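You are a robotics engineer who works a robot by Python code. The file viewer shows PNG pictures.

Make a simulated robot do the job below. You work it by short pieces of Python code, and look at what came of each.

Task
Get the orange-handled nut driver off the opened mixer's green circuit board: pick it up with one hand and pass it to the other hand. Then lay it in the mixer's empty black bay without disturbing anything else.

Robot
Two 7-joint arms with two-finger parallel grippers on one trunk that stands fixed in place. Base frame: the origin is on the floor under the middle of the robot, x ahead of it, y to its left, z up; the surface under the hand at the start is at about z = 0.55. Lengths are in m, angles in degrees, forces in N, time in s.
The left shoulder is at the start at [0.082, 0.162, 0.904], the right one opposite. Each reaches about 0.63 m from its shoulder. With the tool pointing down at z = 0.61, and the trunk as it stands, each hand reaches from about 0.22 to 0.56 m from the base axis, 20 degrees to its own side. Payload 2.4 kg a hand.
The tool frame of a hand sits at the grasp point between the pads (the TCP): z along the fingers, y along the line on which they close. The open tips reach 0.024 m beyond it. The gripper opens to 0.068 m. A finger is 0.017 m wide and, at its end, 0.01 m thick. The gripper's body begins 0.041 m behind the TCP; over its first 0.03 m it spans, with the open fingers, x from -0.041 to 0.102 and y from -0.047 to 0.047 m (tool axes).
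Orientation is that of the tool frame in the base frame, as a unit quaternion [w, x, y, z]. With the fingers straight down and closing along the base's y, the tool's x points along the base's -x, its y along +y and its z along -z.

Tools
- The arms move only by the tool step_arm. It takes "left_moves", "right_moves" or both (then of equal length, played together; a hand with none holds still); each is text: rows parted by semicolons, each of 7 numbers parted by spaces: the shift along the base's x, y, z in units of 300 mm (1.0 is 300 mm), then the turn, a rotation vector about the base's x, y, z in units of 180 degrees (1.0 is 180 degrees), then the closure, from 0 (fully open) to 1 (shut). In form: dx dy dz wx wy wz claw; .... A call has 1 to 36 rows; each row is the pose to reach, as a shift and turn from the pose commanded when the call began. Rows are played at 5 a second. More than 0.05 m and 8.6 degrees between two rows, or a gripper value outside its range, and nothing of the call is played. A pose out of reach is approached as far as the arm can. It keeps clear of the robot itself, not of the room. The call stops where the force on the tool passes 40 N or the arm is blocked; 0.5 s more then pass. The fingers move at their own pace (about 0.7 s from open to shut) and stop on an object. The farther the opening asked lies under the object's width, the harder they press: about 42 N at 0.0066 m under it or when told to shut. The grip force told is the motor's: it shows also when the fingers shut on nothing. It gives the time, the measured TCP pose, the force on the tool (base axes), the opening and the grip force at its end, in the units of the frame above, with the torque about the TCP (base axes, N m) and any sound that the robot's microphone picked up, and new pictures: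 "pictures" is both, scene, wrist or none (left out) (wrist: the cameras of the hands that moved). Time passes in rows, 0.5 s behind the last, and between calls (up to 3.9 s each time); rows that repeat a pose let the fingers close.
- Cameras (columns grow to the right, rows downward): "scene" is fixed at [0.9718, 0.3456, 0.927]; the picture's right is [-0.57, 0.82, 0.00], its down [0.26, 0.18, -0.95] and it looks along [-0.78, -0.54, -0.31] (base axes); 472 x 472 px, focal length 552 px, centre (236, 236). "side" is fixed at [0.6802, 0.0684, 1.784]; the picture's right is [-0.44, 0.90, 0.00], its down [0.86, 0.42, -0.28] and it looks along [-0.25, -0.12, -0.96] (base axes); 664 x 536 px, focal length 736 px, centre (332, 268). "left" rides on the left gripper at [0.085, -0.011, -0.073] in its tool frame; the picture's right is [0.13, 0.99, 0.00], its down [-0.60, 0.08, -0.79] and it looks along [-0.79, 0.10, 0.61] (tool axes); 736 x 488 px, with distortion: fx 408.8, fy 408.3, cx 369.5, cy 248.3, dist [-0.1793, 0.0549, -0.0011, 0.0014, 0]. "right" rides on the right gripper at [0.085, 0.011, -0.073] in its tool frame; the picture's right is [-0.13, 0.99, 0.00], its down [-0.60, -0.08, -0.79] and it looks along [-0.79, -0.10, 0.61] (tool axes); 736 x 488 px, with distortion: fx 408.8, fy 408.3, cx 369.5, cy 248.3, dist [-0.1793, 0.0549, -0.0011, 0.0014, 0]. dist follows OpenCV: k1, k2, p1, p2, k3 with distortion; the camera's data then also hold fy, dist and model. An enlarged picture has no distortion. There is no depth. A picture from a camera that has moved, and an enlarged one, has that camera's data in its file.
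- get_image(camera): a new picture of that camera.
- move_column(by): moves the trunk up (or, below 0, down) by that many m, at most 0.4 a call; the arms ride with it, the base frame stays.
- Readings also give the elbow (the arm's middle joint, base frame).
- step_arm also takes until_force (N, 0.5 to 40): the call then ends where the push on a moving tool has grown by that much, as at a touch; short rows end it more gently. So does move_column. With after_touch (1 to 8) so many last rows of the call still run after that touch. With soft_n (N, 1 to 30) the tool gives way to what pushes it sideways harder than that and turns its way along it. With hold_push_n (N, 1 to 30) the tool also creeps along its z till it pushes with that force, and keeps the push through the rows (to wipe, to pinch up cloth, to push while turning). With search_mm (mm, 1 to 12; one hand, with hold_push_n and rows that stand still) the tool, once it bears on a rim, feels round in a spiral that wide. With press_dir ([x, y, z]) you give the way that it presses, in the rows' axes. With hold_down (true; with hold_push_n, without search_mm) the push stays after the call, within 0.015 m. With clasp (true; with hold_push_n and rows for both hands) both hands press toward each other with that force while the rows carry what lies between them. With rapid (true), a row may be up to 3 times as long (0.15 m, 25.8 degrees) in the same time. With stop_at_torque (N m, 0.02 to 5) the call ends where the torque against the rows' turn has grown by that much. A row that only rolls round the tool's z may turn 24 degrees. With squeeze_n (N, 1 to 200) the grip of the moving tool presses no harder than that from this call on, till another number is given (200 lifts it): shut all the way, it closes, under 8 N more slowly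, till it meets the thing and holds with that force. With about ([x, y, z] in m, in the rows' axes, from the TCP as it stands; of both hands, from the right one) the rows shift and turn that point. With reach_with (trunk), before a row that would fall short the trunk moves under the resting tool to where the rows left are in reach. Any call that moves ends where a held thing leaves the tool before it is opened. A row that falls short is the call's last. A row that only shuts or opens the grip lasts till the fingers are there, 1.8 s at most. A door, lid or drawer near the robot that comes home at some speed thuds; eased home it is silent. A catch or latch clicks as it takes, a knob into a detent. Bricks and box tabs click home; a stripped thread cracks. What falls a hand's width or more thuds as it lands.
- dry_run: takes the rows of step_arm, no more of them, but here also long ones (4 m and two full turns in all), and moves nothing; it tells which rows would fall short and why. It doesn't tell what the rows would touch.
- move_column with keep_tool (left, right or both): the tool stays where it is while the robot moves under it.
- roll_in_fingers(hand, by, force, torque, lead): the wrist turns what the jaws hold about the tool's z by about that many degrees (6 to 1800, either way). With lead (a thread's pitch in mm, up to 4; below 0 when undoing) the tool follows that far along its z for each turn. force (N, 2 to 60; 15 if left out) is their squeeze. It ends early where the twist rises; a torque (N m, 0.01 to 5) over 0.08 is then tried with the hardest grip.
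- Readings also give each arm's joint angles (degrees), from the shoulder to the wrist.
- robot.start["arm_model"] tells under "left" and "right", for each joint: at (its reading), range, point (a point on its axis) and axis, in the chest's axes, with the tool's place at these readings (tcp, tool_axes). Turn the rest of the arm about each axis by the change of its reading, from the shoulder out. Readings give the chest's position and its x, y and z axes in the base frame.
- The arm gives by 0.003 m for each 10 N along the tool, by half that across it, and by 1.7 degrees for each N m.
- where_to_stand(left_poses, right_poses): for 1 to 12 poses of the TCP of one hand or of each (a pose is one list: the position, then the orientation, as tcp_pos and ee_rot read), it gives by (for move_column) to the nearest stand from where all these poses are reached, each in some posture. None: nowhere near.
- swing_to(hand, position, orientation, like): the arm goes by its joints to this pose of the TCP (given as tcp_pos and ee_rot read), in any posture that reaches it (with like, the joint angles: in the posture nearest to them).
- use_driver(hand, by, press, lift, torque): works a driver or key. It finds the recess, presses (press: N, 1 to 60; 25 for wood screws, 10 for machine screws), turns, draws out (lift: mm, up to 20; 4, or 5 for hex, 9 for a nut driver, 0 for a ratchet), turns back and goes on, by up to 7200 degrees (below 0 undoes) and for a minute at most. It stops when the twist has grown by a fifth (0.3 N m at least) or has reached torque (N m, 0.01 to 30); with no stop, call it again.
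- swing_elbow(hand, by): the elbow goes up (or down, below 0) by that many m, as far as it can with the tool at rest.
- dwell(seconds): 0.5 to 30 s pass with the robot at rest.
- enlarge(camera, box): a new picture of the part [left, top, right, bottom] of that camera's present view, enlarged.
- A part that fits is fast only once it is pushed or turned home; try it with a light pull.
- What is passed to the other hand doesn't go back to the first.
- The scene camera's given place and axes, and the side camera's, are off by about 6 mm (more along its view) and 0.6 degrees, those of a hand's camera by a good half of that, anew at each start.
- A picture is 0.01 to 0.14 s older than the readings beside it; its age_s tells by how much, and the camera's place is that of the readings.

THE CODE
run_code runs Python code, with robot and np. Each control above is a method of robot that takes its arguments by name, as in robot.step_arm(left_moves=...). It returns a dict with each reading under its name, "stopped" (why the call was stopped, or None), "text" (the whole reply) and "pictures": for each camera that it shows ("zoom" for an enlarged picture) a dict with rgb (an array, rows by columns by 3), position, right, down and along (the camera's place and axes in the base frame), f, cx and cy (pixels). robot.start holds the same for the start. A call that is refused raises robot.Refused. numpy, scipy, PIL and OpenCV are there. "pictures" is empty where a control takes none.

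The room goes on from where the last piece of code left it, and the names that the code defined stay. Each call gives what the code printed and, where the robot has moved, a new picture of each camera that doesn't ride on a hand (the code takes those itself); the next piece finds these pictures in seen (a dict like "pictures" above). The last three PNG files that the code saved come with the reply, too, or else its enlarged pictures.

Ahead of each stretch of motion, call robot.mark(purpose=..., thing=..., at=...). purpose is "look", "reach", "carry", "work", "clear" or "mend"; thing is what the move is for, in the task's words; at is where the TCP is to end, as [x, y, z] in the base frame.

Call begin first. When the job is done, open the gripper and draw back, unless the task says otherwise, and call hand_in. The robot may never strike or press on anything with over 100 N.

Request:
begin()

```text
The code runs in /workdir/runs/start0.
clock: 0.0
left_tcp_pos: [0.4028, 0.1813, 0.8793]
left_ee_rot: [-0.001, 0.0, 1.0, 0.0]
left_wrist_force: [-0.3, 0.0, -0.4]
left_ft_torque: [0.0, -0.02, 0.01]
left_finger_gap: 0.068
left_finger_force: 0.0
left_joint angles: [116.7, 47.5, -72.1, 95.6, 101.5, -115.4, 52.0]
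left_elbow: [0.2532, 0.3221, 0.9516]
right_tcp_pos: [0.4291, -0.144, 0.8238]
right_ee_rot: [0.0, 0.0, 1.0, -0.001]
right_wrist_force: [-0.6, -0.8, 0.1]
right_ft_torque: [-0.01, 0.0, 0.0]
right_finger_gap: 0.0682
right_finger_force: 0.1
right_joint angles: [99.6, 37.9, -61.4, 94.0, 87.1, -115.5, 54.2]
right_elbow: [0.2873, -0.2909, 0.899]
trunk travel left (down, up): [-0.122, 0.728]
chest position: [0.0688, 0.0003, 0.9087]
chest axes: [[0.9656, -0.0003, -0.26], [0.0002, 1.0, -0.0002], [0.26, 0.0002, 0.9656]]
at 0 s; pictures: scene, side
```

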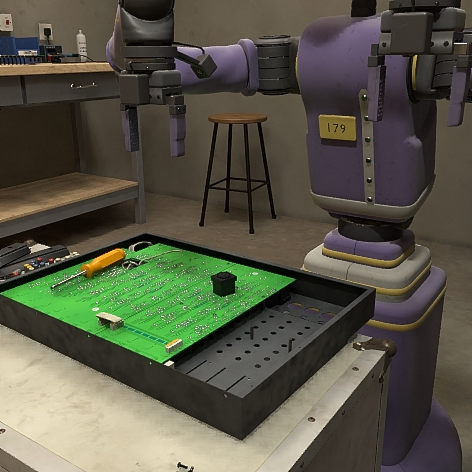

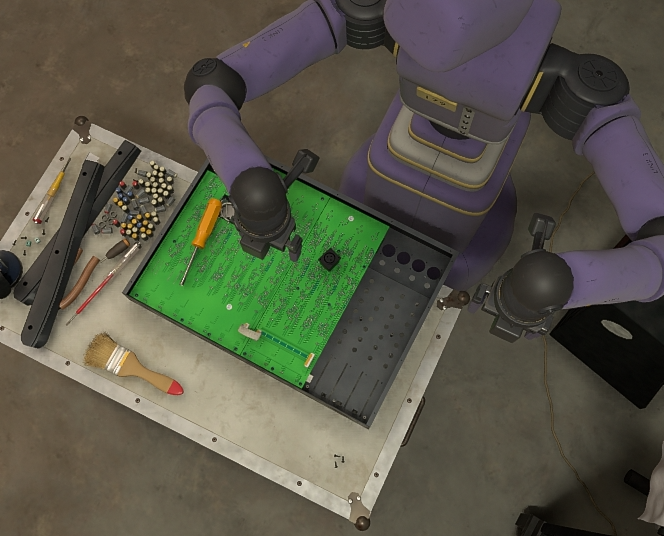

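```python
from PIL import Image
print(robot.start.keys())
print(robot.start['arm_model'])
for k,v in robot.start['pictures'].items():
    print(k,{a:b for a,b in v.items() if a!='rgb'})
z1=robot.enlarge(camera='side',box=[150,180,270,300])
z2=robot.enlarge(camera='scene',box=[40,220,170,320])
r=robot.get_image(camera='right')
print(z1['text']); print(r['text'])
Image.fromarray(z1['pictures']['zoom']['rgb']).save('a.png')
Image.fromarray(z2['pictures']['zoom']['rgb']).save('b.png')
Image.fromarray(r['pictures']['right']['rgb']).save('c.png')
for p in (z1['pictures']['zoom'],z2['pictures']['zoom'],r['pictures']['right']):
    print({a:b for a,b in p.items() if a!='rgb'},p['rgb'].shape)
```

```text
dict_keys(['stopped', 'text', 'clock', 'left_tcp_pos', 'left_ee_rot', 'left_wrist_force', 'left_ft_torque', 'left_finger_gap', 'left_finger_force', 'left_joint angles', 'left_elbow', 'right_tcp_pos', 'right_ee_rot', 'right_wrist_force', 'right_ft_torque', 'right_finger_gap', 'right_finger_force', 'right_joint angles', 'right_elbow', 'trunk travel left (down, up)', 'chest position', 'chest axes', 'pictures', 'arm_model'])
{'left': {'at': [116.71, 47.5, -72.1, 95.6, 101.47, -115.35, 51.97], 'range': [[-66.0, 170.0], [-23.0, 147.0], [-147.0, 147.0], [2.0, 144.0], [-164.0, 164.0], [-115.0, 115.0], [-172.0, 172.0]], 'point': [[0.014, 0.1009, -0.0007], [0.014, 0.162, -0.0007], [0.0571, 0.2149, 0.0214], [0.1706, 0.3215, 0.0885], [0.2174, 0.2888, 0.1376], [0.281, 0.1819, 0.2217], [0.2956, 0.1819, 0.1686]], 'axis': [[0.0001, -1.0, -0.0002], [-0.4554, -0.0002, 0.8903], [-0.6014, -0.7372, -0.3079], [0.6351, -0.2074, -0.744], [-0.4236, 0.7119, -0.5601], [-0.7593, -0.6162, -0.209], [-0.265, -0.0005, 0.9643]], 'slides': [False, False, False, False, False, False, False], 'tcp': [0.325, 0.182,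 0.0616], 'tool_axes': [[-0.9643, -0.0002, -0.265], [-0.0003, 1.0, 0.0005], [0.265, 0.0005, -0.9643]]}, 'right': {'at': [99.58, 37.94, -61.45, 93.96, 87.07, -115.46, 54.24], 'range': [[-66.0, 170.0], [-23.0, 147.0], [-147.0, 147.0], [2.0, 144.0], [-164.0, 164.0], [-115.0, 115.0], [-172.0, 172.0]], 'point': [[0.014, -0.1013, -0.0008], [0.014, -0.1624, -0.0008], [0.0698, -0.2066, 0.009], [0.2116, -0.2914, 0.0466], [0.2606, -0.2543, 0.0903], [0.3198, -0.1442, 0.1734], [0.3344, -0.1443, 0.1204]], 'axis': [[0.0001, -1.0, -0.0002], [0.173, 0.0002, -0.9849], [0.7768, -0.6148, 0.1363], [-0.4414, -0.3771, 0.8142], [0.3944, 0.7335, 0.5535], [0.7824, -0.584, 0.2163], [0.2656, -0.0013, -0.9641]], 'slides': [False, False, False, False, False, False, False], 'tcp': [0.3639, -0.1444, 0.0134], 'tool_axes': [[-0.9641, -0.0005, -0.2656], [-0.0001, 1.0, -0.0014], [0.2656, -0.0013, -0.9641]]}}
scene {'position': array([0.9718, 0.3456, 0.927 ]), 'right': array([-0.5693,  0.8222,  0.    ]), 'down': array([ 0.2552,  0.1767, -0.9506]), 'along': array([-0.7815, -0.5411, -0.3104]), 'f': 552.4, 'cx': 236.0, 'cy': 236.0, 'age_s': 0.043}
right {'position': array([ 0.3445, -0.1325,  0.8953]), 'right': array([ 0.1282,  0.9918, -0.0016]), 'down': array([ 0.6048, -0.0769,  0.7927]), 'along': array([ 0.786 , -0.1026, -0.6096]), 'f': 408.8, 'cx': 369.5, 'cy': 248.3, 'fy': 408.3, 'dist': array([-0.1793,  0.0549, -0.0011,  0.0014,  0.    ]), 'model': 'radial', 'age_s': 0.019}
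left {'position': array([0.3201, 0.1723, 0.9542]), 'right': array([-1.299e-01,  9.915e-01,  1.000e-04]), 'down': array([0.6048, 0.0792, 0.7924]), 'along': array([ 0.7857,  0.103 , -0.6099]), 'f': 408.8, 'cx': 369.5, 'cy': 248.3, 'fy': 408.3, 'dist': array([-0.1793,  0.0549, -0.0011,  0.0014,  0.    ]), 'model': 'radial', 'age_s': 0.032}
side {'position': array([0.6802, 0.0684, 1.784 ]), 'right': array([-0.4365,  0.8997,  0.    ]), 'down': array([ 0.864 ,  0.4192, -0.279 ]), 'along': array([-0.251 , -0.1218, -0.9603]), 'f': 736.3, 'cx': 332.0, 'cy': 268.0, 'age_s': 0.028}
4.47 times; it has an f, cx and cy of its own
taken
{'position': array([0.6802, 0.0684, 1.784 ]), 'right': array([-0.4365,  0.8997,  0.    ]), 'down': array([ 0.864 ,  0.4192, -0.279 ]), 'along': array([-0.251 , -0.1218, -0.9603]), 'f': 3288.9, 'cx': 876.9, 'cy': 393.1, 'age_s': 0.028} (536, 664, 3)
{'position': array([0.9718, 0.3456, 0.927 ]), 'right': array([-0.5693,  0.8222,  0.    ]), 'down': array([ 0.2552,  0.1767, -0.9506]), 'along': array([-0.7815, -0.5411, -0.3104]), 'f': 2005.7, 'cx': 711.6, 'cy': 112.6, 'age_s': 0.043} (472, 472, 3)
{'position': array([ 0.3445, -0.1325,  0.8953]), 'right': array([ 0.1282,  0.9918, -0.0016]), 'down': array([ 0.6048, -0.0769,  0.7927]), 'along': array([ 0.786 , -0.1026, -0.6096]), 'f': 408.8, 'cx': 369.5, 'cy': 248.3, 'fy': 408.3, 'dist': array([-0.1793,  0.0549, -0.0011,  0.0014,  0.    ]), 'model': 'radial', 'age_s': 0.019} (488, 736, 3)
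at 0 s; pictures: a.png, b.png, c.png
```

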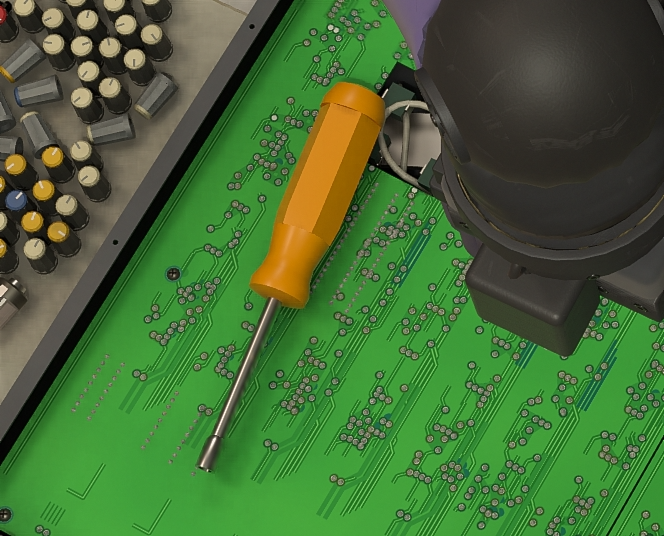

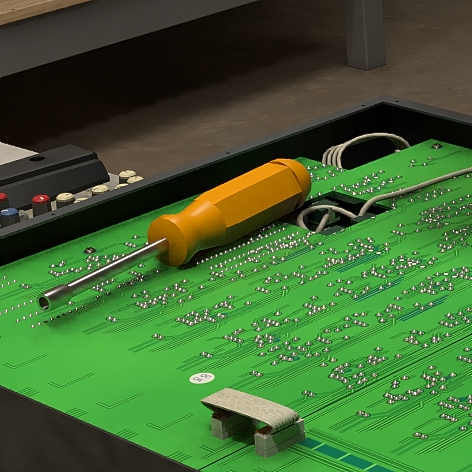

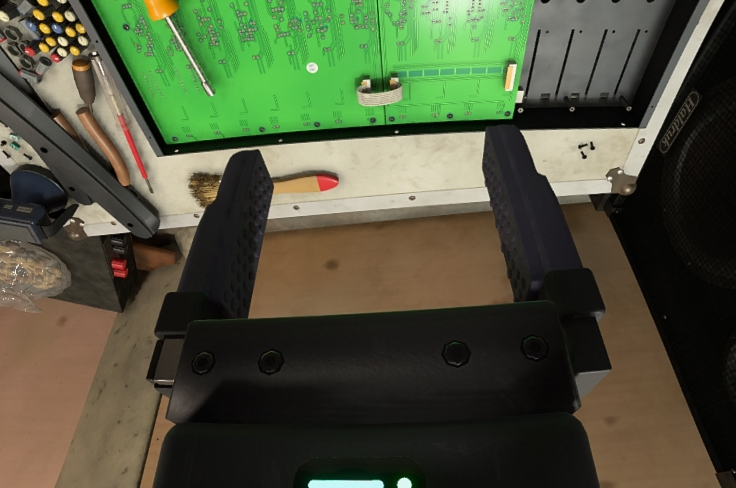

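```python
import cv2
def ray(p,u,v):
    if 'dist' in p and p.get('dist') is not None:
        K=np.array([[p['f'],0,p['cx']],[0,p.get('fy',p['f']),p['cy']],[0,0,1]])
        x,y=cv2.undistortPointsIter(np.array([[[u,v]]],float),K,np.array(p['dist']),None,None,(3,100,1e-9))[0,0]
    else:
        x,y=(u-p['cx'])/p['f'],(v-p['cy'])/p['f']
    d=p['along']+x*p['right']+y*p['down']
    return np.array(p['position']),d/np.linalg.norm(d)
def onz(p,u,v,z):
    o,d=ray(p,u,v); return o+d*(z-o[2])/d[2]
def tri(*obs):
    A=np.zeros((3,3));b=np.zeros(3);R=[ray(*o) for o in obs]
    for o,d in R:
        M=np.eye(3)-np.outer(d,d);A+=M;b+=M@o
    X=np.linalg.solve(A,b)
    return X,[round(float(np.linalg.norm(np.cross(X-o,d))),4) for o,d in R]
def proj(p,X):
    d=np.array(X)-p['position'];x=d@p['right']/(d@p['along']);y=d@p['down']/(d@p['along'])
    if p.get('dist') is not None:
        k1,k2,p1,p2,k3=p['dist'];r2=x*x+y*y;s=1+k1*r2+k2*r2*r2
        x,y=x*s+2*p1*x*y+p2*(r2+2*x*x),y*s+p1*(r2+2*y*y)+2*p2*x*y
    return np.array([p['cx']+p['f']*x,p['cy']+p.get('fy',p['f'])*y])
np.set_printoptions(precision=4,suppress=True)
Z1=z1['pictures']['zoom'];Z2=z2['pictures']['zoom'];R0=r['pictures']['right']
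print('tip',tri((Z1,204,468),(Z2,44,302)), tri((Z1,204,468),(Z2,44,302),(R0,212,94)))
print('shaft root',tri((Z1,275,297),(Z2,165,244)),tri((Z1,275,297),(Z2,165,244),(R0,167,17)))
print('butt',tri((Z1,357,92),(Z2,299,176)))
print('sticker',tri((robot.start['pictures']['side'],229,307),(Z2,202,378)),tri((robot.start['pictures']['side'],229,307),(Z2,202,378),(R0,312,67.5)))
z3=robot.enlarge(camera='side',box=[280,210,480,440])
z4=robot.enlarge(camera='scene',box=[150,240,390,450])
z5=robot.enlarge(camera='side',box=[100,140,480,440])
Z3=z3['pictures']['zoom'];Z4=z4['pictures']['zoom'];Z5=z5['pictures']['zoom']
Image.fromarray(Z3['rgb']).save('a.png')
Image.fromarray(Z4['rgb']).save('b.png')
Image.fromarray(Z5['rgb']).save('c.png')
```

```text
tip (array([ 0.5101, -0.296 ,  0.6037]), [0.0042, 0.0042]) (array([ 0.508 , -0.2939,  0.5991]), [0.002, 0.0086, 0.0087])
shaft root (array([ 0.4401, -0.3047,  0.6038]), [0.0044, 0.0044]) (array([ 0.4383, -0.3019,  0.6001]), [0.0024, 0.0085, 0.0086])
butt (array([ 0.3535, -0.3142,  0.6073]), [0.0028, 0.0028])
sticker (array([ 0.5066, -0.2094,  0.5923]), [0.0035, 0.0035]) (array([ 0.5041, -0.2068,  0.5888]), [0.0012, 0.0079, 0.0085])
at 0 s; pictures: a.png, b.png, c.png
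```

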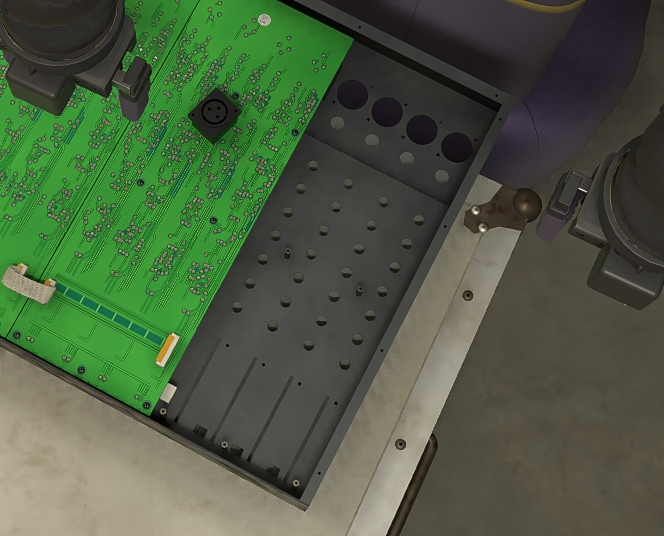

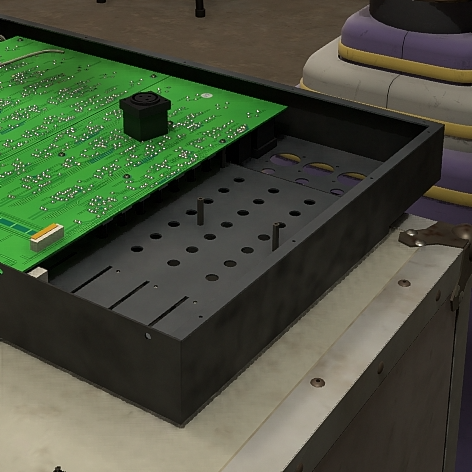

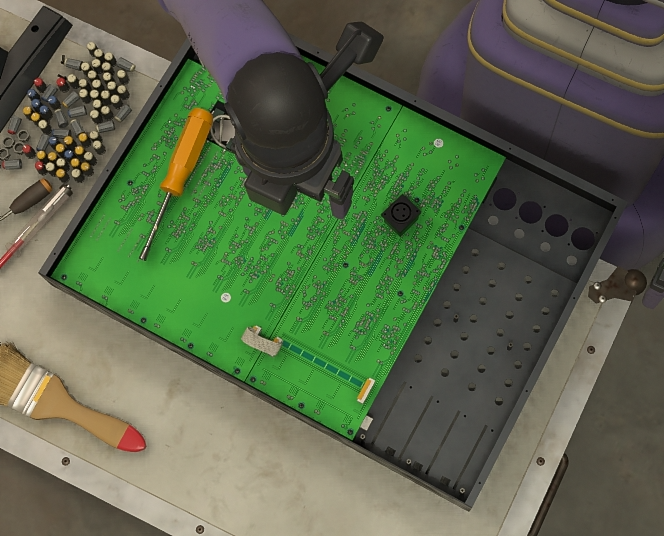

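```python
L0=robot.get_image(camera='left')['pictures']['left']
Image.fromarray(L0['rgb']).save('a.png')
RZ1=robot.enlarge(camera='right',box=[120,0,400,180])['pictures']['zoom']
RZ2=robot.enlarge(camera='right',box=[440,0,736,200])['pictures']['zoom']
Image.fromarray(RZ1['rgb']).save('b.png')
Image.fromarray(RZ2['rgb']).save('c.png')
for p in (RZ1,RZ2):print({a:b for a,b in p.items() if a!='rgb'},p['rgb'].shape)
```

```text
{'position': array([ 0.3445, -0.1325,  0.8953]), 'right': array([ 0.1282,  0.9918, -0.0016]), 'down': array([ 0.6048, -0.0769,  0.7927]), 'along': array([ 0.786 , -0.1026, -0.6096]), 'f': 929.2, 'cx': 654.9, 'cy': 642.5, 'age_s': 0.019} (486, 736, 3)
{'position': array([ 0.3445, -0.1325,  0.8953]), 'right': array([ 0.1282,  0.9918, -0.0016]), 'down': array([ 0.6048, -0.0769,  0.7927]), 'along': array([ 0.786 , -0.1026, -0.6096]), 'f': 828.0, 'cx': -135.4, 'cy': 584.9, 'age_s': 0.019} (486, 736, 3)
at 0 s; pictures: a.png, b.png, c.png
```

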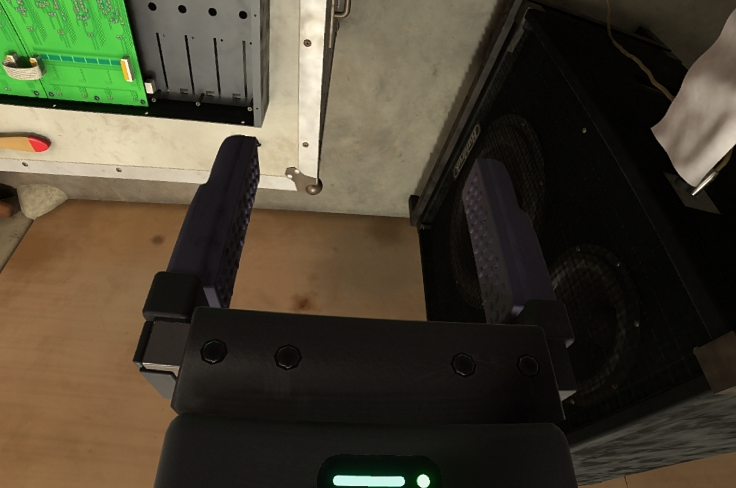

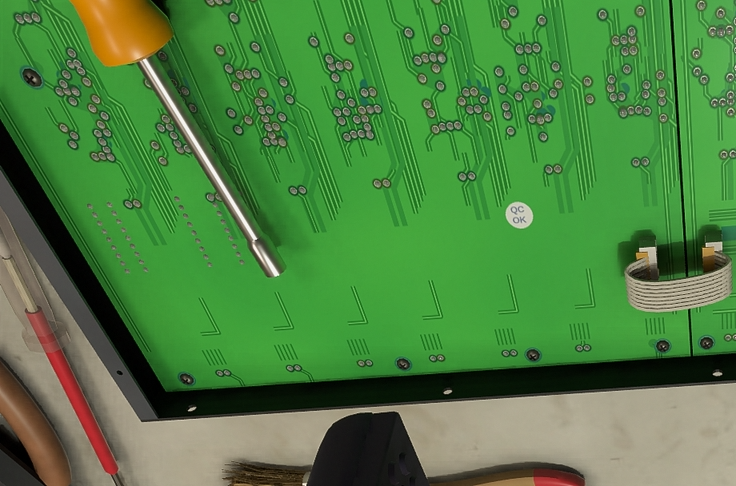

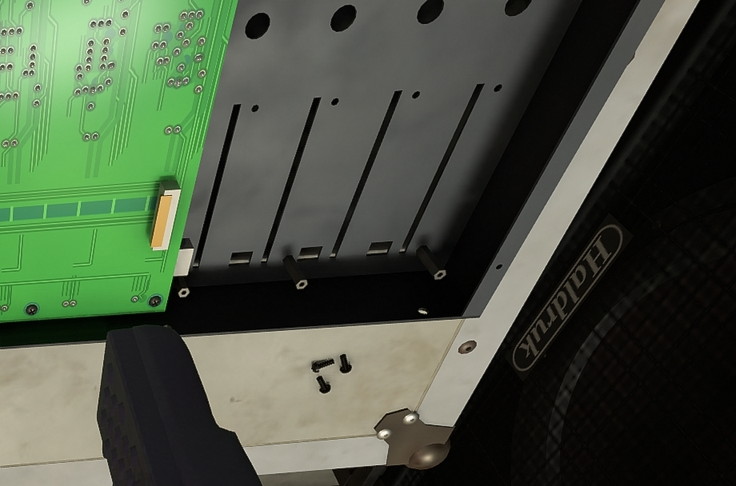

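```python
LZ1=robot.enlarge(camera='left',box=[60,0,340,200])['pictures']['zoom']
Z6=robot.enlarge(camera='side',box=[295,290,435,430])['pictures']['zoom']
Z7=robot.enlarge(camera='scene',box=[160,300,310,420])['pictures']['zoom']
Image.fromarray(LZ1['rgb']).save('a.png')
Image.fromarray(Z6['rgb']).save('b.png')
Image.fromarray(Z7['rgb']).resize((944,944),Image.LANCZOS).save('c.png')
```

```text
at 0 s; pictures: a.png, b.png, c.png
```

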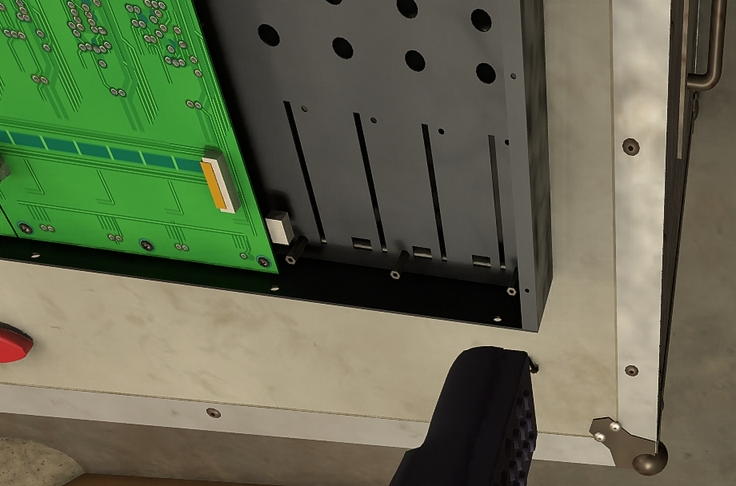

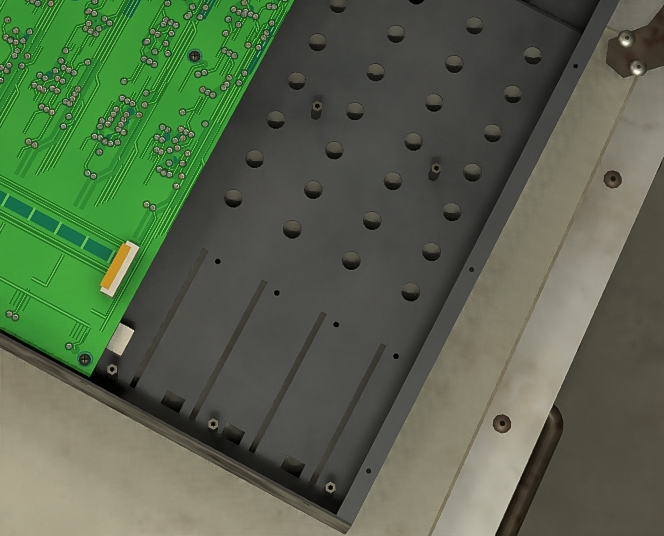

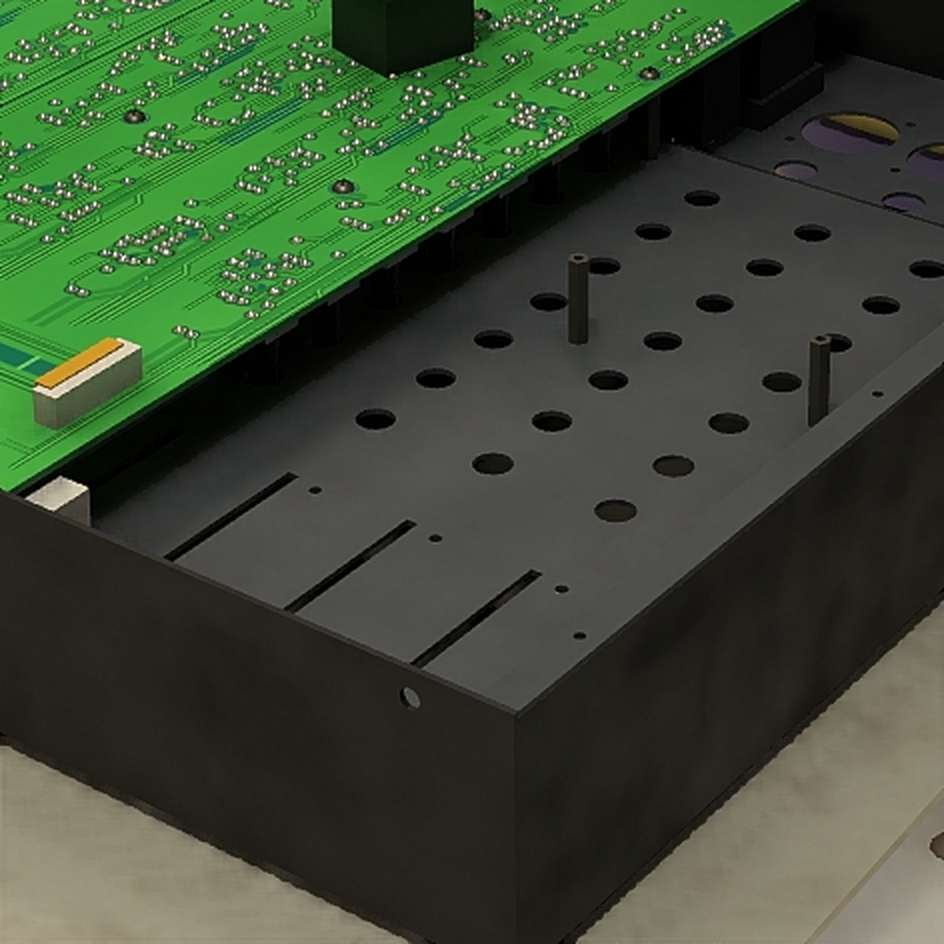

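```python
from scipy.optimize import least_squares
from scipy.spatial.transform import Rotation as Rot
for p in (Z1,Z3,Z5,Z6):p['cam']='side'
for p in (Z2,Z4,Z7):p['cam']='scene'
for p in (R0,RZ1,RZ2):p['cam']='right'
for p in (L0,LZ1):p['cam']='left'
def h(u,v):return (Z7,u/2-.25,v/2-.25)
P={
'h1':[(Z6,218,261),h(315,490),(LZ1,304,108),(RZ2,255,108)],
'h2':[(Z6,277,293),h(435.5,538.5),(LZ1,373.5,120),(RZ2,335,102)],
'h3':[(Z6,336,324.5),h(562,589),(LZ1,441,131),(RZ2,416,95)],
'h4':[(Z6,396,356),(LZ1,507,142),(RZ2,498,88)],
'rim1':[(Z6,368.5,471),h(580,636),(LZ1,527,290.5),(RZ2,499,267)],
'rim2':[(Z6,471.5,269.5),h(878,394),(LZ1,513,76)],
'B1':[(Z6,233,198.5),h(375,419),(LZ1,269,35),(RZ2,257.5,25.5)],
'B2':[(Z6,292,229),h(493,464),(LZ1,342.5,48),(RZ2,343.5,18)],
'B3':[(Z6,351,260),h(615,511),(LZ1,415,61),(RZ2,430,10)],
'fp1':[(Z6,112,369.5),(LZ1,290.5,259.5),(RZ2,183.5,292.5)],
'fp2':[(Z6,213,424),(LZ1,395.5,274.5),(RZ2,302,285)],
'fp3':[(Z6,330.5,487),(LZ1,511.5,291),(RZ2,440,274.5)],
'scr':[(Z6,85,359),(LZ1,263.5,262),(RZ2,155,301)],
'cornerFL':[(Z6,347,533),(LZ1,538,331),(RZ2,478,318),h(518,714)],
'stick':[(RZ1,518.5,215),(Z2,202,378),(Z5,226,297.5)],
'tip':[(RZ1,275,273),(Z1,204,468),(Z2,44,302)],
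'scr2':[(RZ1,32,76),(Z1,173,273.5),(Z2,90,250)],
'scr3':[(RZ1,187,379),(Z1,5,514)],
'stick2':[(Z3,264,20),(Z4,207,95)],
'cornerRL':[(Z3,515,95),(Z4,444,124)],
'riv':[(Z6,502,423),(LZ1,630.5,147),(Z4,317,382)],
'riv2':[(Z6,612,179),(Z4,404,283)],
'post1':[(Z6,317,106),h(578.5,258)],
'post2':[(Z6,436,168.5),h(820.5,339)],
'root':[(Z1,275,297),(Z2,165,244)],
'cornerFR':[(Z5,39,273),(RZ1,142,421)],
}
cams=['side','scene','right','left']
def adj(p,c):
    q=dict(p);B=np.array([p['right'],p['down'],p['along']]).T
    B2=B@Rot.from_rotvec(c[3:]).as_matrix()
    q['position']=np.array(p['position'])+B@c[:3];q['right'],q['down'],q['along']=B2.T
    return q
def BA(P,known=[]):
    names=list(P)
    x0=np.concatenate([np.zeros(24)]+[tri(*P[n])[0] for n in names])
    def res(x):
        C=dict(zip(cams,x[:24].reshape(4,6)));out=[]
        for i,n in enumerate(names):
            X=x[24+3*i:27+3*i]
            for p,u,v in P[n]: out+=list((proj(adj(p,C[p['cam']]),X)-[u,v])/1.0)
        for X,(p,u,v),s in known: out+=list((proj(adj(p,C[p['cam']]),X)-[u,v])/s)
        for c in cams:
            k=1 if c in('side','scene') else .55
            out+=list(C[c][:3]/(np.array([.004,.004,.006])*k))+list(C[c][3:]/(np.radians(.4)*k))
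        return np.array(out)
    s=least_squares(res,x0,loss='soft_l1',f_scale=2,x_scale=.01)
    return dict(zip(cams,s.x[:24].reshape(4,6))),dict(zip(names,s.x[24:].reshape(-1,3))),s
C,X,s=BA(P)
for c in cams:print(c,C[c][:3],np.degrees(C[c][3:]))
for n in X:print(n,X[n],[np.round(proj(adj(p,C[p['cam']]),X[n])-[u,v],1).tolist() for p,u,v in P[n]])
Z8=robot.enlarge(camera='scene',box=[100,60,220,180])['pictures']['zoom'];Z8['cam']='scene'
Z9=robot.enlarge(camera='scene',box=[352,20,472,140])['pictures']['zoom'];Z9['cam']='scene'
Image.fromarray(Z8['rgb']).resize((944,944),Image.LANCZOS).save('a.png')
Image.fromarray(Z9['rgb']).resize((944,944),Image.LANCZOS).save('b.png')
```

```text
side [ 0.0009 -0.0001  0.0012] [-0.2166  0.2101  0.045 ]
scene [0.0033 0.0061 0.0023] [-0.1486  0.5743  0.2775]
right [-0.0007  0.0029  0.0013] [-0.1364  0.1287 -0.1663]
left [ 0.0001 -0.0007 -0.0025] [ 0.0619 -0.0736  0.3135]
h1 [ 0.5019 -0.0066  0.5662] [[-0.5, 0.1], [0.4, -0.2], [0.4, -0.0], [-0.2, -0.0]]
h2 [0.5033 0.0224 0.5663] [[-0.4, 0.1], [0.2, -0.1], [0.2, 0.1], [-0.0, -0.1]]
h3 [0.5045 0.0513 0.5663] [[-0.1, -0.0], [0.1, -0.1], [0.2, 0.2], [-0.1, -0.2]]
h4 [0.5056 0.0801 0.5665] [[-0.4, 0.0], [0.1, 0.1], [0.1, -0.2]]
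rim1 [0.5585 0.0894 0.6001] [[-0.4, 0.5], [0.6, -0.3], [0.0, -0.1], [-0.3, -0.1]]
rim2 [0.4635 0.0933 0.6004] [[-0.3, -0.2], [0.4, 0.1], [-0.1, 0.2]]
B1 [ 0.4741 -0.0124  0.5662] [[0.2, -0.2], [0.4, 0.2], [-0.2, -0.2], [-0.2, 0.5]]
B2 [0.4753 0.0165 0.5664] [[-0.0, 0.2], [0.1, -0.2], [0.1, -0.2], [-0.1, 0.0]]
B3 [0.4765 0.0453 0.5663] [[-0.2, 0.4], [0.3, -0.0], [-0.3, -0.4], [0.1, 0.2]]
fp1 [ 0.5656 -0.0257  0.5852] [[-0.2, -0.1], [0.1, -0.2], [0.1, 0.2]]
fp2 [0.5676 0.0228 0.5855] [[0.0, 0.2], [-0.2, 0.1], [0.1, -0.2]]
fp3 [0.5697 0.0782 0.5854] [[-0.2, 0.2], [-0.2, -0.2], [0.2, -0.0]]
scr [ 0.5668 -0.0377  0.5874] [[-0.2, -0.0], [0.1, -0.6], [0.2, 0.5]]
cornerFL [0.5825 0.0924 0.5998] [[3.1, -4.8], [-0.1, 1.8], [0.3, 0.1], [-1.7, 1.1]]
stick [ 0.5043 -0.2013  0.5861] [[0.1, -0.1], [-0.1, -0.1], [-0.3, 0.1]]
tip [ 0.5077 -0.2877  0.5981] [[0.2, -1.2], [-0.2, 0.9], [-0.6, -1.0]]
scr2 [ 0.4432 -0.3392  0.5862] [[-0.5, 0.8], [0.6, -0.4], [0.4, 0.9]]
scr3 [ 0.5537 -0.3495  0.5868] [[-0.0, 0.0], [0.0, 0.0]]
stick2 [ 0.2756 -0.0853  0.5884] [[0.5, -0.1], [-0.5, 0.0]]
cornerRL [0.2526 0.1043 0.6006] [[0.9, 0.0], [-0.9, 0.1]]
riv [0.5093 0.1338 0.5483] [[-0.3, 0.3], [-0.1, -0.2], [0.4, -0.2]]
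riv2 [0.3901 0.1342 0.5488] [[0.4, -0.0], [-0.5, 0.0]]
post1 [0.4251 0.0041 0.5856] [[-0.1, 0.0], [0.1, -0.0]]
post2 [0.4276 0.062  0.5858] [[0.1, -0.0], [-0.1, 0.0]]
root [ 0.437  -0.2965  0.597 ] [[-0.2, 0.1], [0.3, -0.0]]
cornerFR [ 0.5619 -0.3689  0.5997] [[-0.3, -0.4], [0.2, -0.0]]
at 0 s; pictures: a.png, b.png
```

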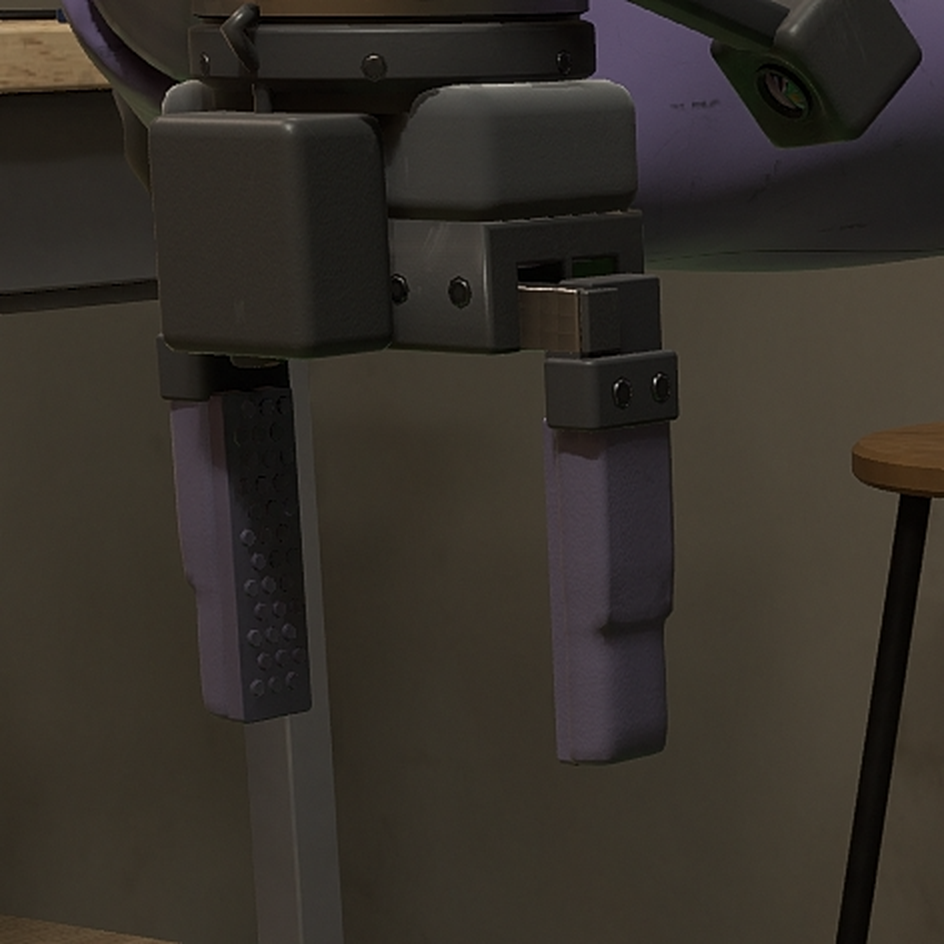

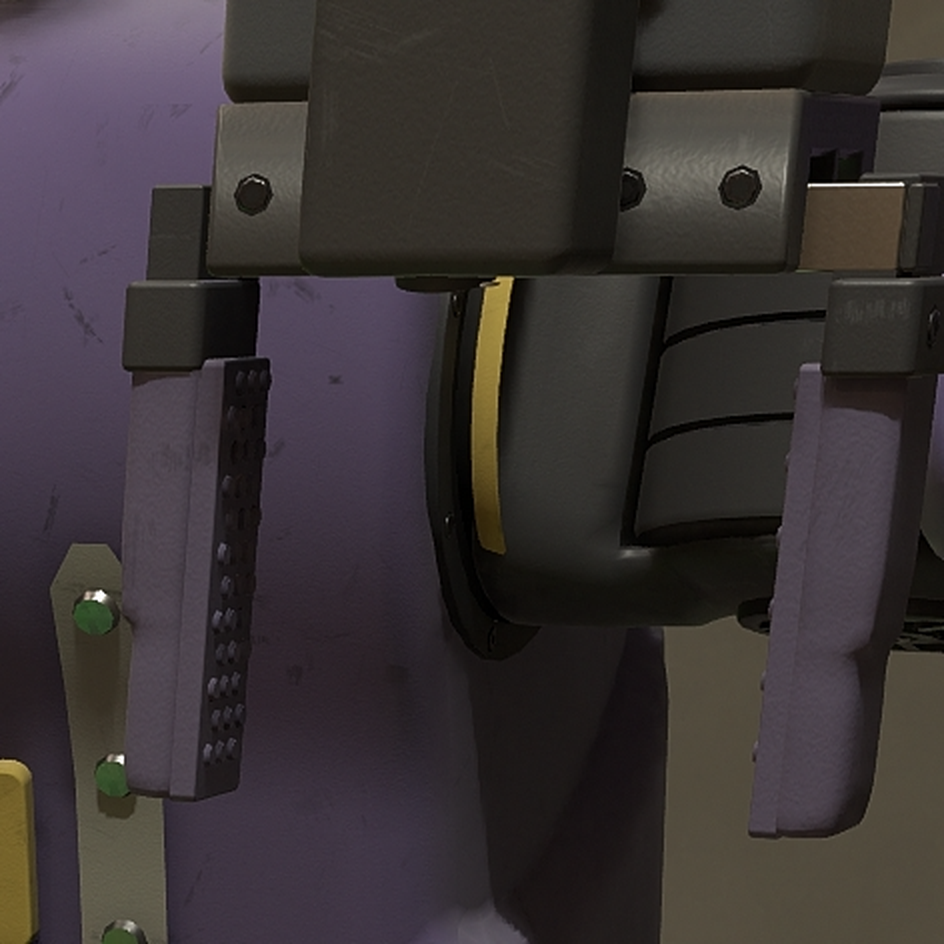

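```python
def h2(p,u,v):return (p,u/2-.25,v/2-.25)
tr=np.array(robot.start['right_tcp_pos']);tl=np.array(robot.start['left_tcp_pos'])
print(L0['position'],LZ1['position'])
known=[(tr+[.0085,-.034,-.024],h2(Z8,245,722),2),(tr+[-.0085,-.034,-.024],h2(Z8,311,712),2),(tr+[.0085,.034,-.024],h2(Z8,557,761),2),
(tl+[.0085,-.034,-.024],h2(Z9,197,799),3),(tl+[-.0085,-.034,-.024],h2(Z9,240,789),3),(tl+[.0085,.034,-.024],h2(Z9,750,835),3)]
for Xk,(p,u,v),s_ in known: print(proj(adj(p,C['scene']),Xk)-[u,v], proj(p,Xk)-[u,v])
P['cornerFL']=P['cornerFL'][1:]
C2,X2,s=BA(P,known)
for Xk,(p,u,v),s_ in known: print(proj(adj(p,C2['scene']),Xk)-[u,v])
for c in cams:print(c,C2[c][:3],np.degrees(C2[c][3:]))
for n in X2:print(n,X2[n],X2[n]-X[n])
Z10=robot.enlarge(camera='side',box=[160,192,250,292])['pictures']['zoom'];Z10['cam']='side'
Z11=robot.enlarge(camera='scene',box=[70,225,150,305])['pictures']['zoom'];Z11['cam']='scene'
Image.fromarray(Z10['rgb']).resize((1328,1072),Image.LANCZOS).save('a.png')
Image.fromarray(Z11['rgb']).resize((944,944),Image.LANCZOS).save('b.png')
```

```text
[0.3201 0.1723 0.9542] [0.3201 0.1723 0.9542]
[ 6.6739 -8.7337] [41.7001 14.7593]
[  8.514  -10.4734] [43.1454 12.8352]
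[ 4.5046 -9.0895] [38.9817 15.8016]
[ 7.5783 -3.1578] [42.8325 29.5565]
[ 8.8017 -4.261 ] [43.8711 27.9526]
[ 0.2739 -3.6108] [36.6098 31.5727]
[-0.2494  0.5656]
[ 1.7625 -1.5874]
[-2.1389 -0.3546]
[2.0956 1.4259]
[ 3.4901 -0.1058]
[-4.0236 -0.1046]
side [0.0001 0.0007 0.0017] [-0.0941  0.2596  0.1517]
scene [0.0051 0.003  0.0046] [-0.1955  0.5239  0.6659]
right [-0.0005  0.0042 -0.0008] [-0.1386  0.0623 -0.2854]
left [-0.0001 -0.0004 -0.0039] [ 0.058  -0.1663  0.2386]
h1 [ 0.5005 -0.0072  0.569 ] [-0.0014 -0.0006  0.0028]
h2 [0.502  0.0217 0.569 ] [-0.0013 -0.0007  0.0027]
h3 [0.5031 0.0505 0.5689] [-0.0013 -0.0008  0.0026]
h4 [0.5043 0.0793 0.569 ] [-0.0013 -0.0008  0.0024]
rim1 [0.557  0.0886 0.6027] [-0.0015 -0.0008  0.0025]
rim2 [0.4623 0.0926 0.6026] [-0.0011 -0.0007  0.0022]
B1 [ 0.4728 -0.013   0.569 ] [-0.0013 -0.0006  0.0028]
B2 [0.474  0.0159 0.569 ] [-0.0013 -0.0007  0.0026]
B3 [0.4753 0.0446 0.5688] [-0.0012 -0.0007  0.0025]
fp1 [ 0.5641 -0.0263  0.5878] [-0.0015 -0.0006  0.0027]
fp2 [0.5661 0.0221 0.588 ] [-0.0014 -0.0007  0.0025]
fp3 [0.5683 0.0774 0.5878] [-0.0014 -0.0008  0.0024]
scr [ 0.5653 -0.0382  0.5901] [-0.0015 -0.0006  0.0027]
cornerFL [0.5802 0.0915 0.6024] [-0.0022 -0.0009  0.0026]
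stick [ 0.5026 -0.2013  0.5899] [-0.0017  0.      0.0039]
tip [ 0.506  -0.2872  0.6024] [-0.0017  0.0005  0.0043]
scr2 [ 0.4418 -0.3384  0.5907] [-0.0014  0.0009  0.0045]
scr3 [ 0.5518 -0.3488  0.5911] [-0.0019  0.0007  0.0043]
stick2 [ 0.2744 -0.0854  0.5905] [-0.0012 -0.0001  0.0021]
cornerRL [0.2514 0.1039 0.6016] [-0.0011 -0.0004  0.001 ]
riv [0.5082 0.1328 0.5505] [-0.0012 -0.001   0.0022]
riv2 [0.3891 0.1334 0.5505] [-0.001  -0.0008  0.0017]
post1 [0.4239 0.0036 0.5881] [-0.0012 -0.0004  0.0025]
post2 [0.4265 0.0614 0.588 ] [-0.0011 -0.0006  0.0022]
root [ 0.4356 -0.2959  0.6011] [-0.0014  0.0006  0.0042]
cornerFR [ 0.56   -0.3681  0.604 ] [-0.0019  0.0009  0.0042]
at 0 s; pictures: a.png, b.png
```

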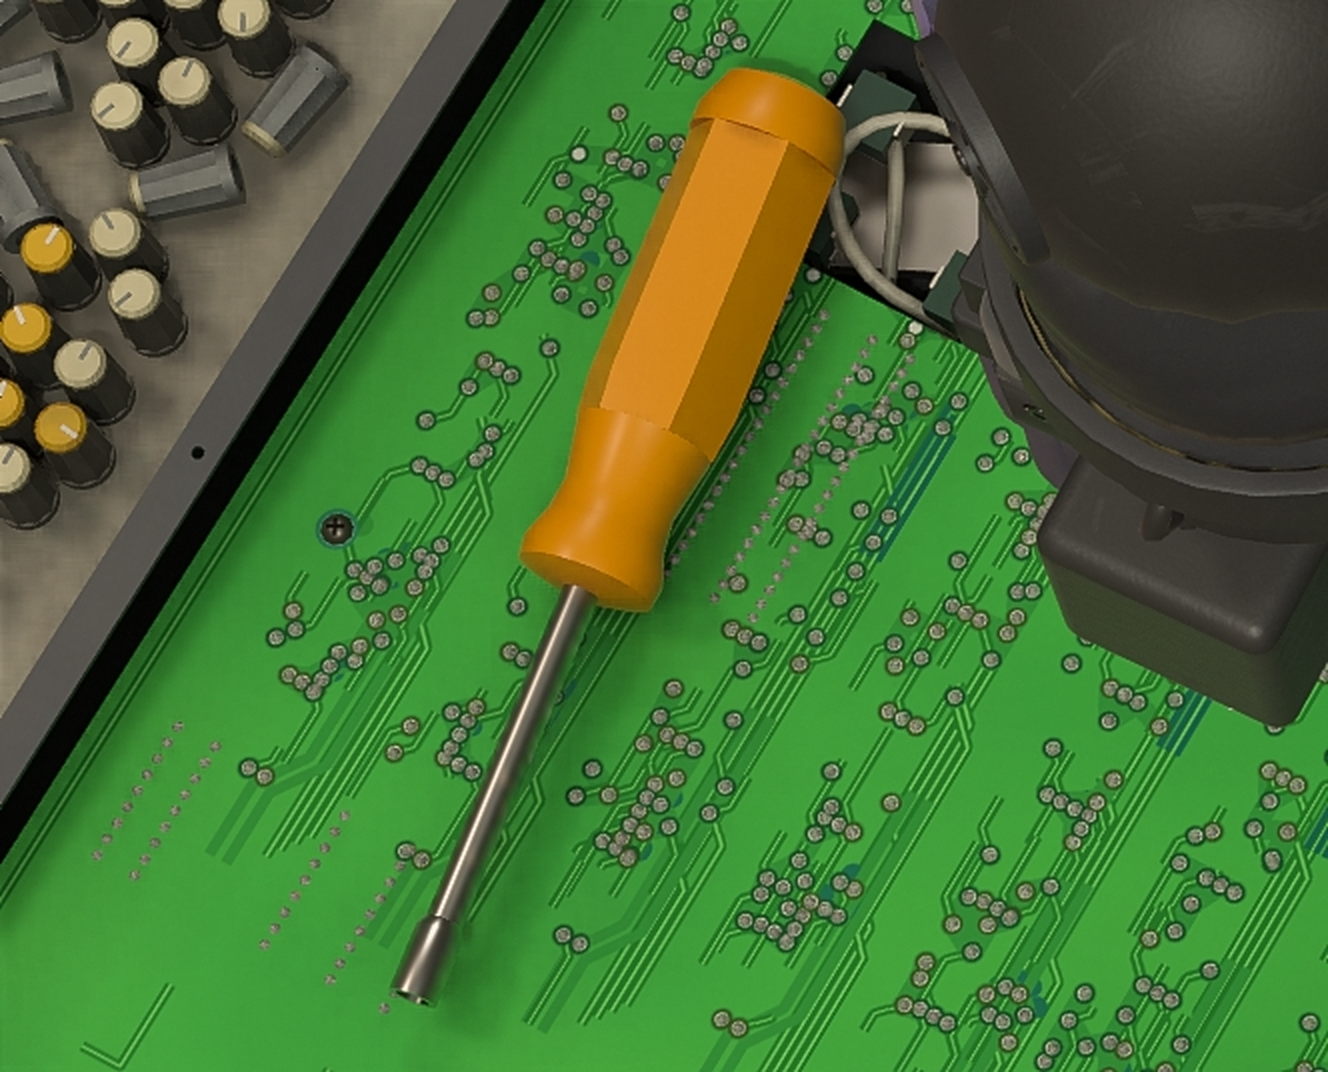

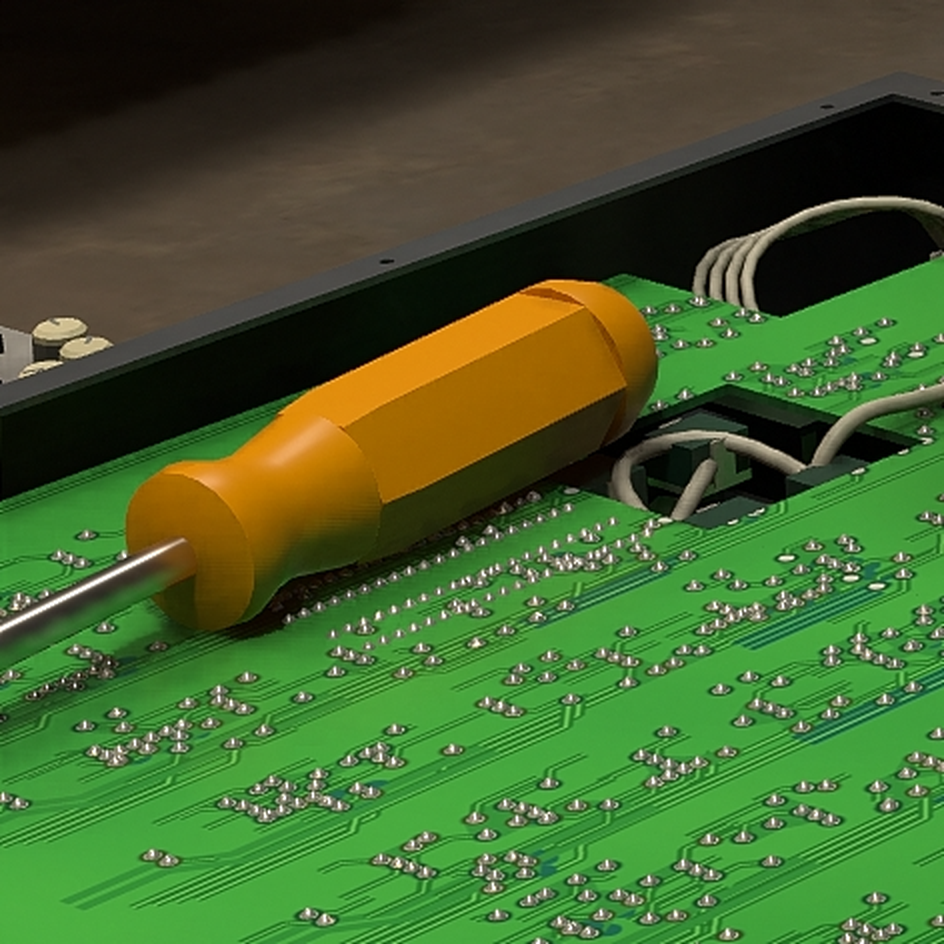

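```python
C=C2;X=X2
def A(p):return adj(p,C[p['cam']])
def a2(p,u,v):return (A(p),u/2-.25,v/2-.25)
pts={
'hexfront_topL':(a2(Z10,661,427),a2(Z11,346,429)),
'hexfront_topR':(a2(Z10,601,408),a2(Z11,280,414)),
'hexfront_sideL':(a2(Z10,712,461),a2(Z11,381,504)),
'hexback_topL':(a2(Z10,786,139),a2(Z11,582,307)),
'hexback_topR':(a2(Z10,714,119),a2(Z11,519,294)),
'hexback_sideL':(a2(Z10,836,176),a2(Z11,626,387)),
'root':(a2(Z10,580,588),a2(Z11,184,556)),
}
for n,o in pts.items():print(n,tri(*o))
zc=.602
for n,(u,v) in dict(tip=(412,996),root=(580,588),collarR=(521,548),collarL=(661,593),neckR=(565,482),neckL=(671,520),midR=(630,270),midL=(775,320),buttR=(697,105),buttL=(843,150),butt=(780,82),sock0=(446,920),sockR=(392,988),sockL=(433,1004)).items():
    print(n,onz(*a2(Z10,u,v),zc))
print('cut corner',onz(*a2(Z10,806,263),.59),onz(*a2(Z10,950,335),.59),onz(*a2(Z10,877,20),.59))
print('wire',tri(a2(Z10,838,190),a2(Z11,620,470)))
print('rim inner',onz(*a2(Z10,0,808),.603),onz(*a2(Z10,520,0),.603))
print('bay: board edge',onz(A(Z3),150,415,.59),onz(A(Z3),353,40,.59))
print('left rim inner',onz(A(Z3),300,498,.6025),onz(A(Z3),502,105,.6025))
print('step',onz(A(Z3),306,135,.569),onz(A(Z3),447,207,.569))
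print('xlr top',tri((A(Z3),215,110),(A(Z4),145,99)))
```

```text
hexfront_topL (array([ 0.409 , -0.2935,  0.6111]), [0.0006, 0.0006])
hexfront_topR (array([ 0.4108, -0.3036,  0.6118]), [0.0001, 0.0001])
hexfront_sideL (array([ 0.4088, -0.287 ,  0.6017]), [0.0002, 0.0002])
hexback_topL (array([ 0.3589, -0.2987,  0.6124]), [0.0001, 0.0001])
hexback_topR (array([ 0.3606, -0.3102,  0.6126]), [0.0004, 0.0004])
hexback_sideL (array([ 0.358 , -0.2921,  0.6014]), [0.0002, 0.0002])
root (array([ 0.4361, -0.2955,  0.6015]), [0.0002, 0.0002])
tip [ 0.5057 -0.2872  0.602 ]
root [ 0.4363 -0.2955  0.602 ]
collarR [ 0.4345 -0.307   0.602 ]
collarL [ 0.4315 -0.2837  0.602 ]
neckR [ 0.4219 -0.306   0.602 ]
neckL [ 0.4202 -0.288   0.602 ]
midR [ 0.3863 -0.3137  0.602 ]
midL [ 0.3837 -0.289   0.602 ]
buttR [ 0.357  -0.3174  0.602 ]
buttL [ 0.3537 -0.2928  0.602 ]
butt [ 0.3478 -0.3074  0.602 ]
sock0 [ 0.4928 -0.2883  0.602 ]
sockR [ 0.506  -0.2906  0.602 ]
sockL [ 0.5054 -0.2836  0.602 ]
cut corner [ 0.37   -0.2928  0.59  ] [ 0.3708 -0.2663  0.59  ] [ 0.3281 -0.3021  0.59  ]
wire (array([ 0.3567, -0.2952,  0.5878]), [0.0007, 0.0007])
rim inner [ 0.5072 -0.3591  0.603 ] [ 0.3538 -0.3512  0.603 ]
bay: board edge [ 0.5705 -0.0331  0.59  ] [ 0.2601 -0.0201  0.59  ]
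left rim inner [0.5777 0.0838 0.6025] [0.263  0.0979 0.6025]
step [ 0.3351 -0.0223  0.569 ] [0.3401 0.0931 0.569 ]
xlr top (array([ 0.3602, -0.0849,  0.6168]), [0.0003, 0.0003])
at 0 s; pictures: none, as the robot has not moved
```

```python
from scipy.spatial.transform import Slerp
DOWN=Rot.from_quat([0,1,0,0])
def q2R(q):return Rot.from_quat([q[1],q[2],q[3],q[0]])
def Rz(a):return Rot.from_euler('z',a,degrees=True)
def Rx(a):return Rot.from_euler('x',a,degrees=True)
def Ry(a):return Rot.from_euler('y',a,degrees=True)
last=robot.start
def cur(hand):return np.array(last[hand+'_tcp_pos']),q2R(last[hand+'_ee_rot'])
def rows(start,poses):
    p0,R0_=start
    return '; '.join(' '.join('%.5f'%v for v in list((np.array(p)-p0)/.3)+list((R*R0_.inv()).as_rotvec()/np.pi)+[c]) for p,R,c in poses)
def claw(g):return float(np.clip(1-g/.068,0,1))
yaw=6.9
ax=Rz(yaw).apply([1,0,0]);root=np.array([.4362,-.2953,.6015]);butt=root-.088*ax
gR=butt+.052*ax; print(butt,gR)
RG=Rz(yaw)*DOWN
pG=np.array([gR[0],gR[1],.618])
def hand_poses(H,aR,aL,yw=0):
    RR=Rz(yw)*Rx(aR)*DOWN;RL=Rz(yw)*Rx(-aL)*DOWN
    pR=H-RR.apply([0,0,.0165]);pL=H-Rz(yw).apply([.030,0,0])-RL.apply([0,0,.016])
    return pR,RR,pL,RL
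RP=Rz(-2.4)*DOWN;pP=np.array([.39,.034,.597])
for H,aR,aL in [([.40,0,.74],60,60),([.40,0,.76],90,90),([.42,-.02,.73],60,60)]:
    pR,RR,pL,RL=hand_poses(np.array(H),aR,aL)
    l0=cur('left')
    Rr=[(pG+[0,0,.05],RG,.3),(pG,RG,.3),(pG+[0,0,.06],RG,.65),(pR,RR,.65),(pR,RR,.65),(pR,RR,.65),(pR,RR,.3),(pR-RR.apply([0,0,.08]),RR,.3),(pR-RR.apply([0,0,.15]),RR,.3),(pR-RR.apply([0,0,.15]),RR,.3)]
    Ll=[(l0[0],l0[1],0)]*3+[(pL-RL.apply([0,0,.06]),RL,.25),(pL,RL,.25),(pL,RL,.65),(pL,RL,.65),(pL,RL,.65),(pP+[0,0,.05],RP,.65),(pP,RP,.65)]
    d=robot.dry_run(left_moves=rows(cur('left'),Ll),right_moves=rows(cur('right'),Rr))
    print(H,aR,aL,d['text'])
```

```text
[ 0.3488 -0.3059  0.6015] [ 0.4005 -0.2996  0.6015]
[0.4, 0, 0.74] 60 60 every row is in reach
[0.4, 0, 0.76] 90 90 every row is in reach
[0.42, -0.02, 0.73] 60 60 every row is in reach
at 0 s; pictures: scene, side
```

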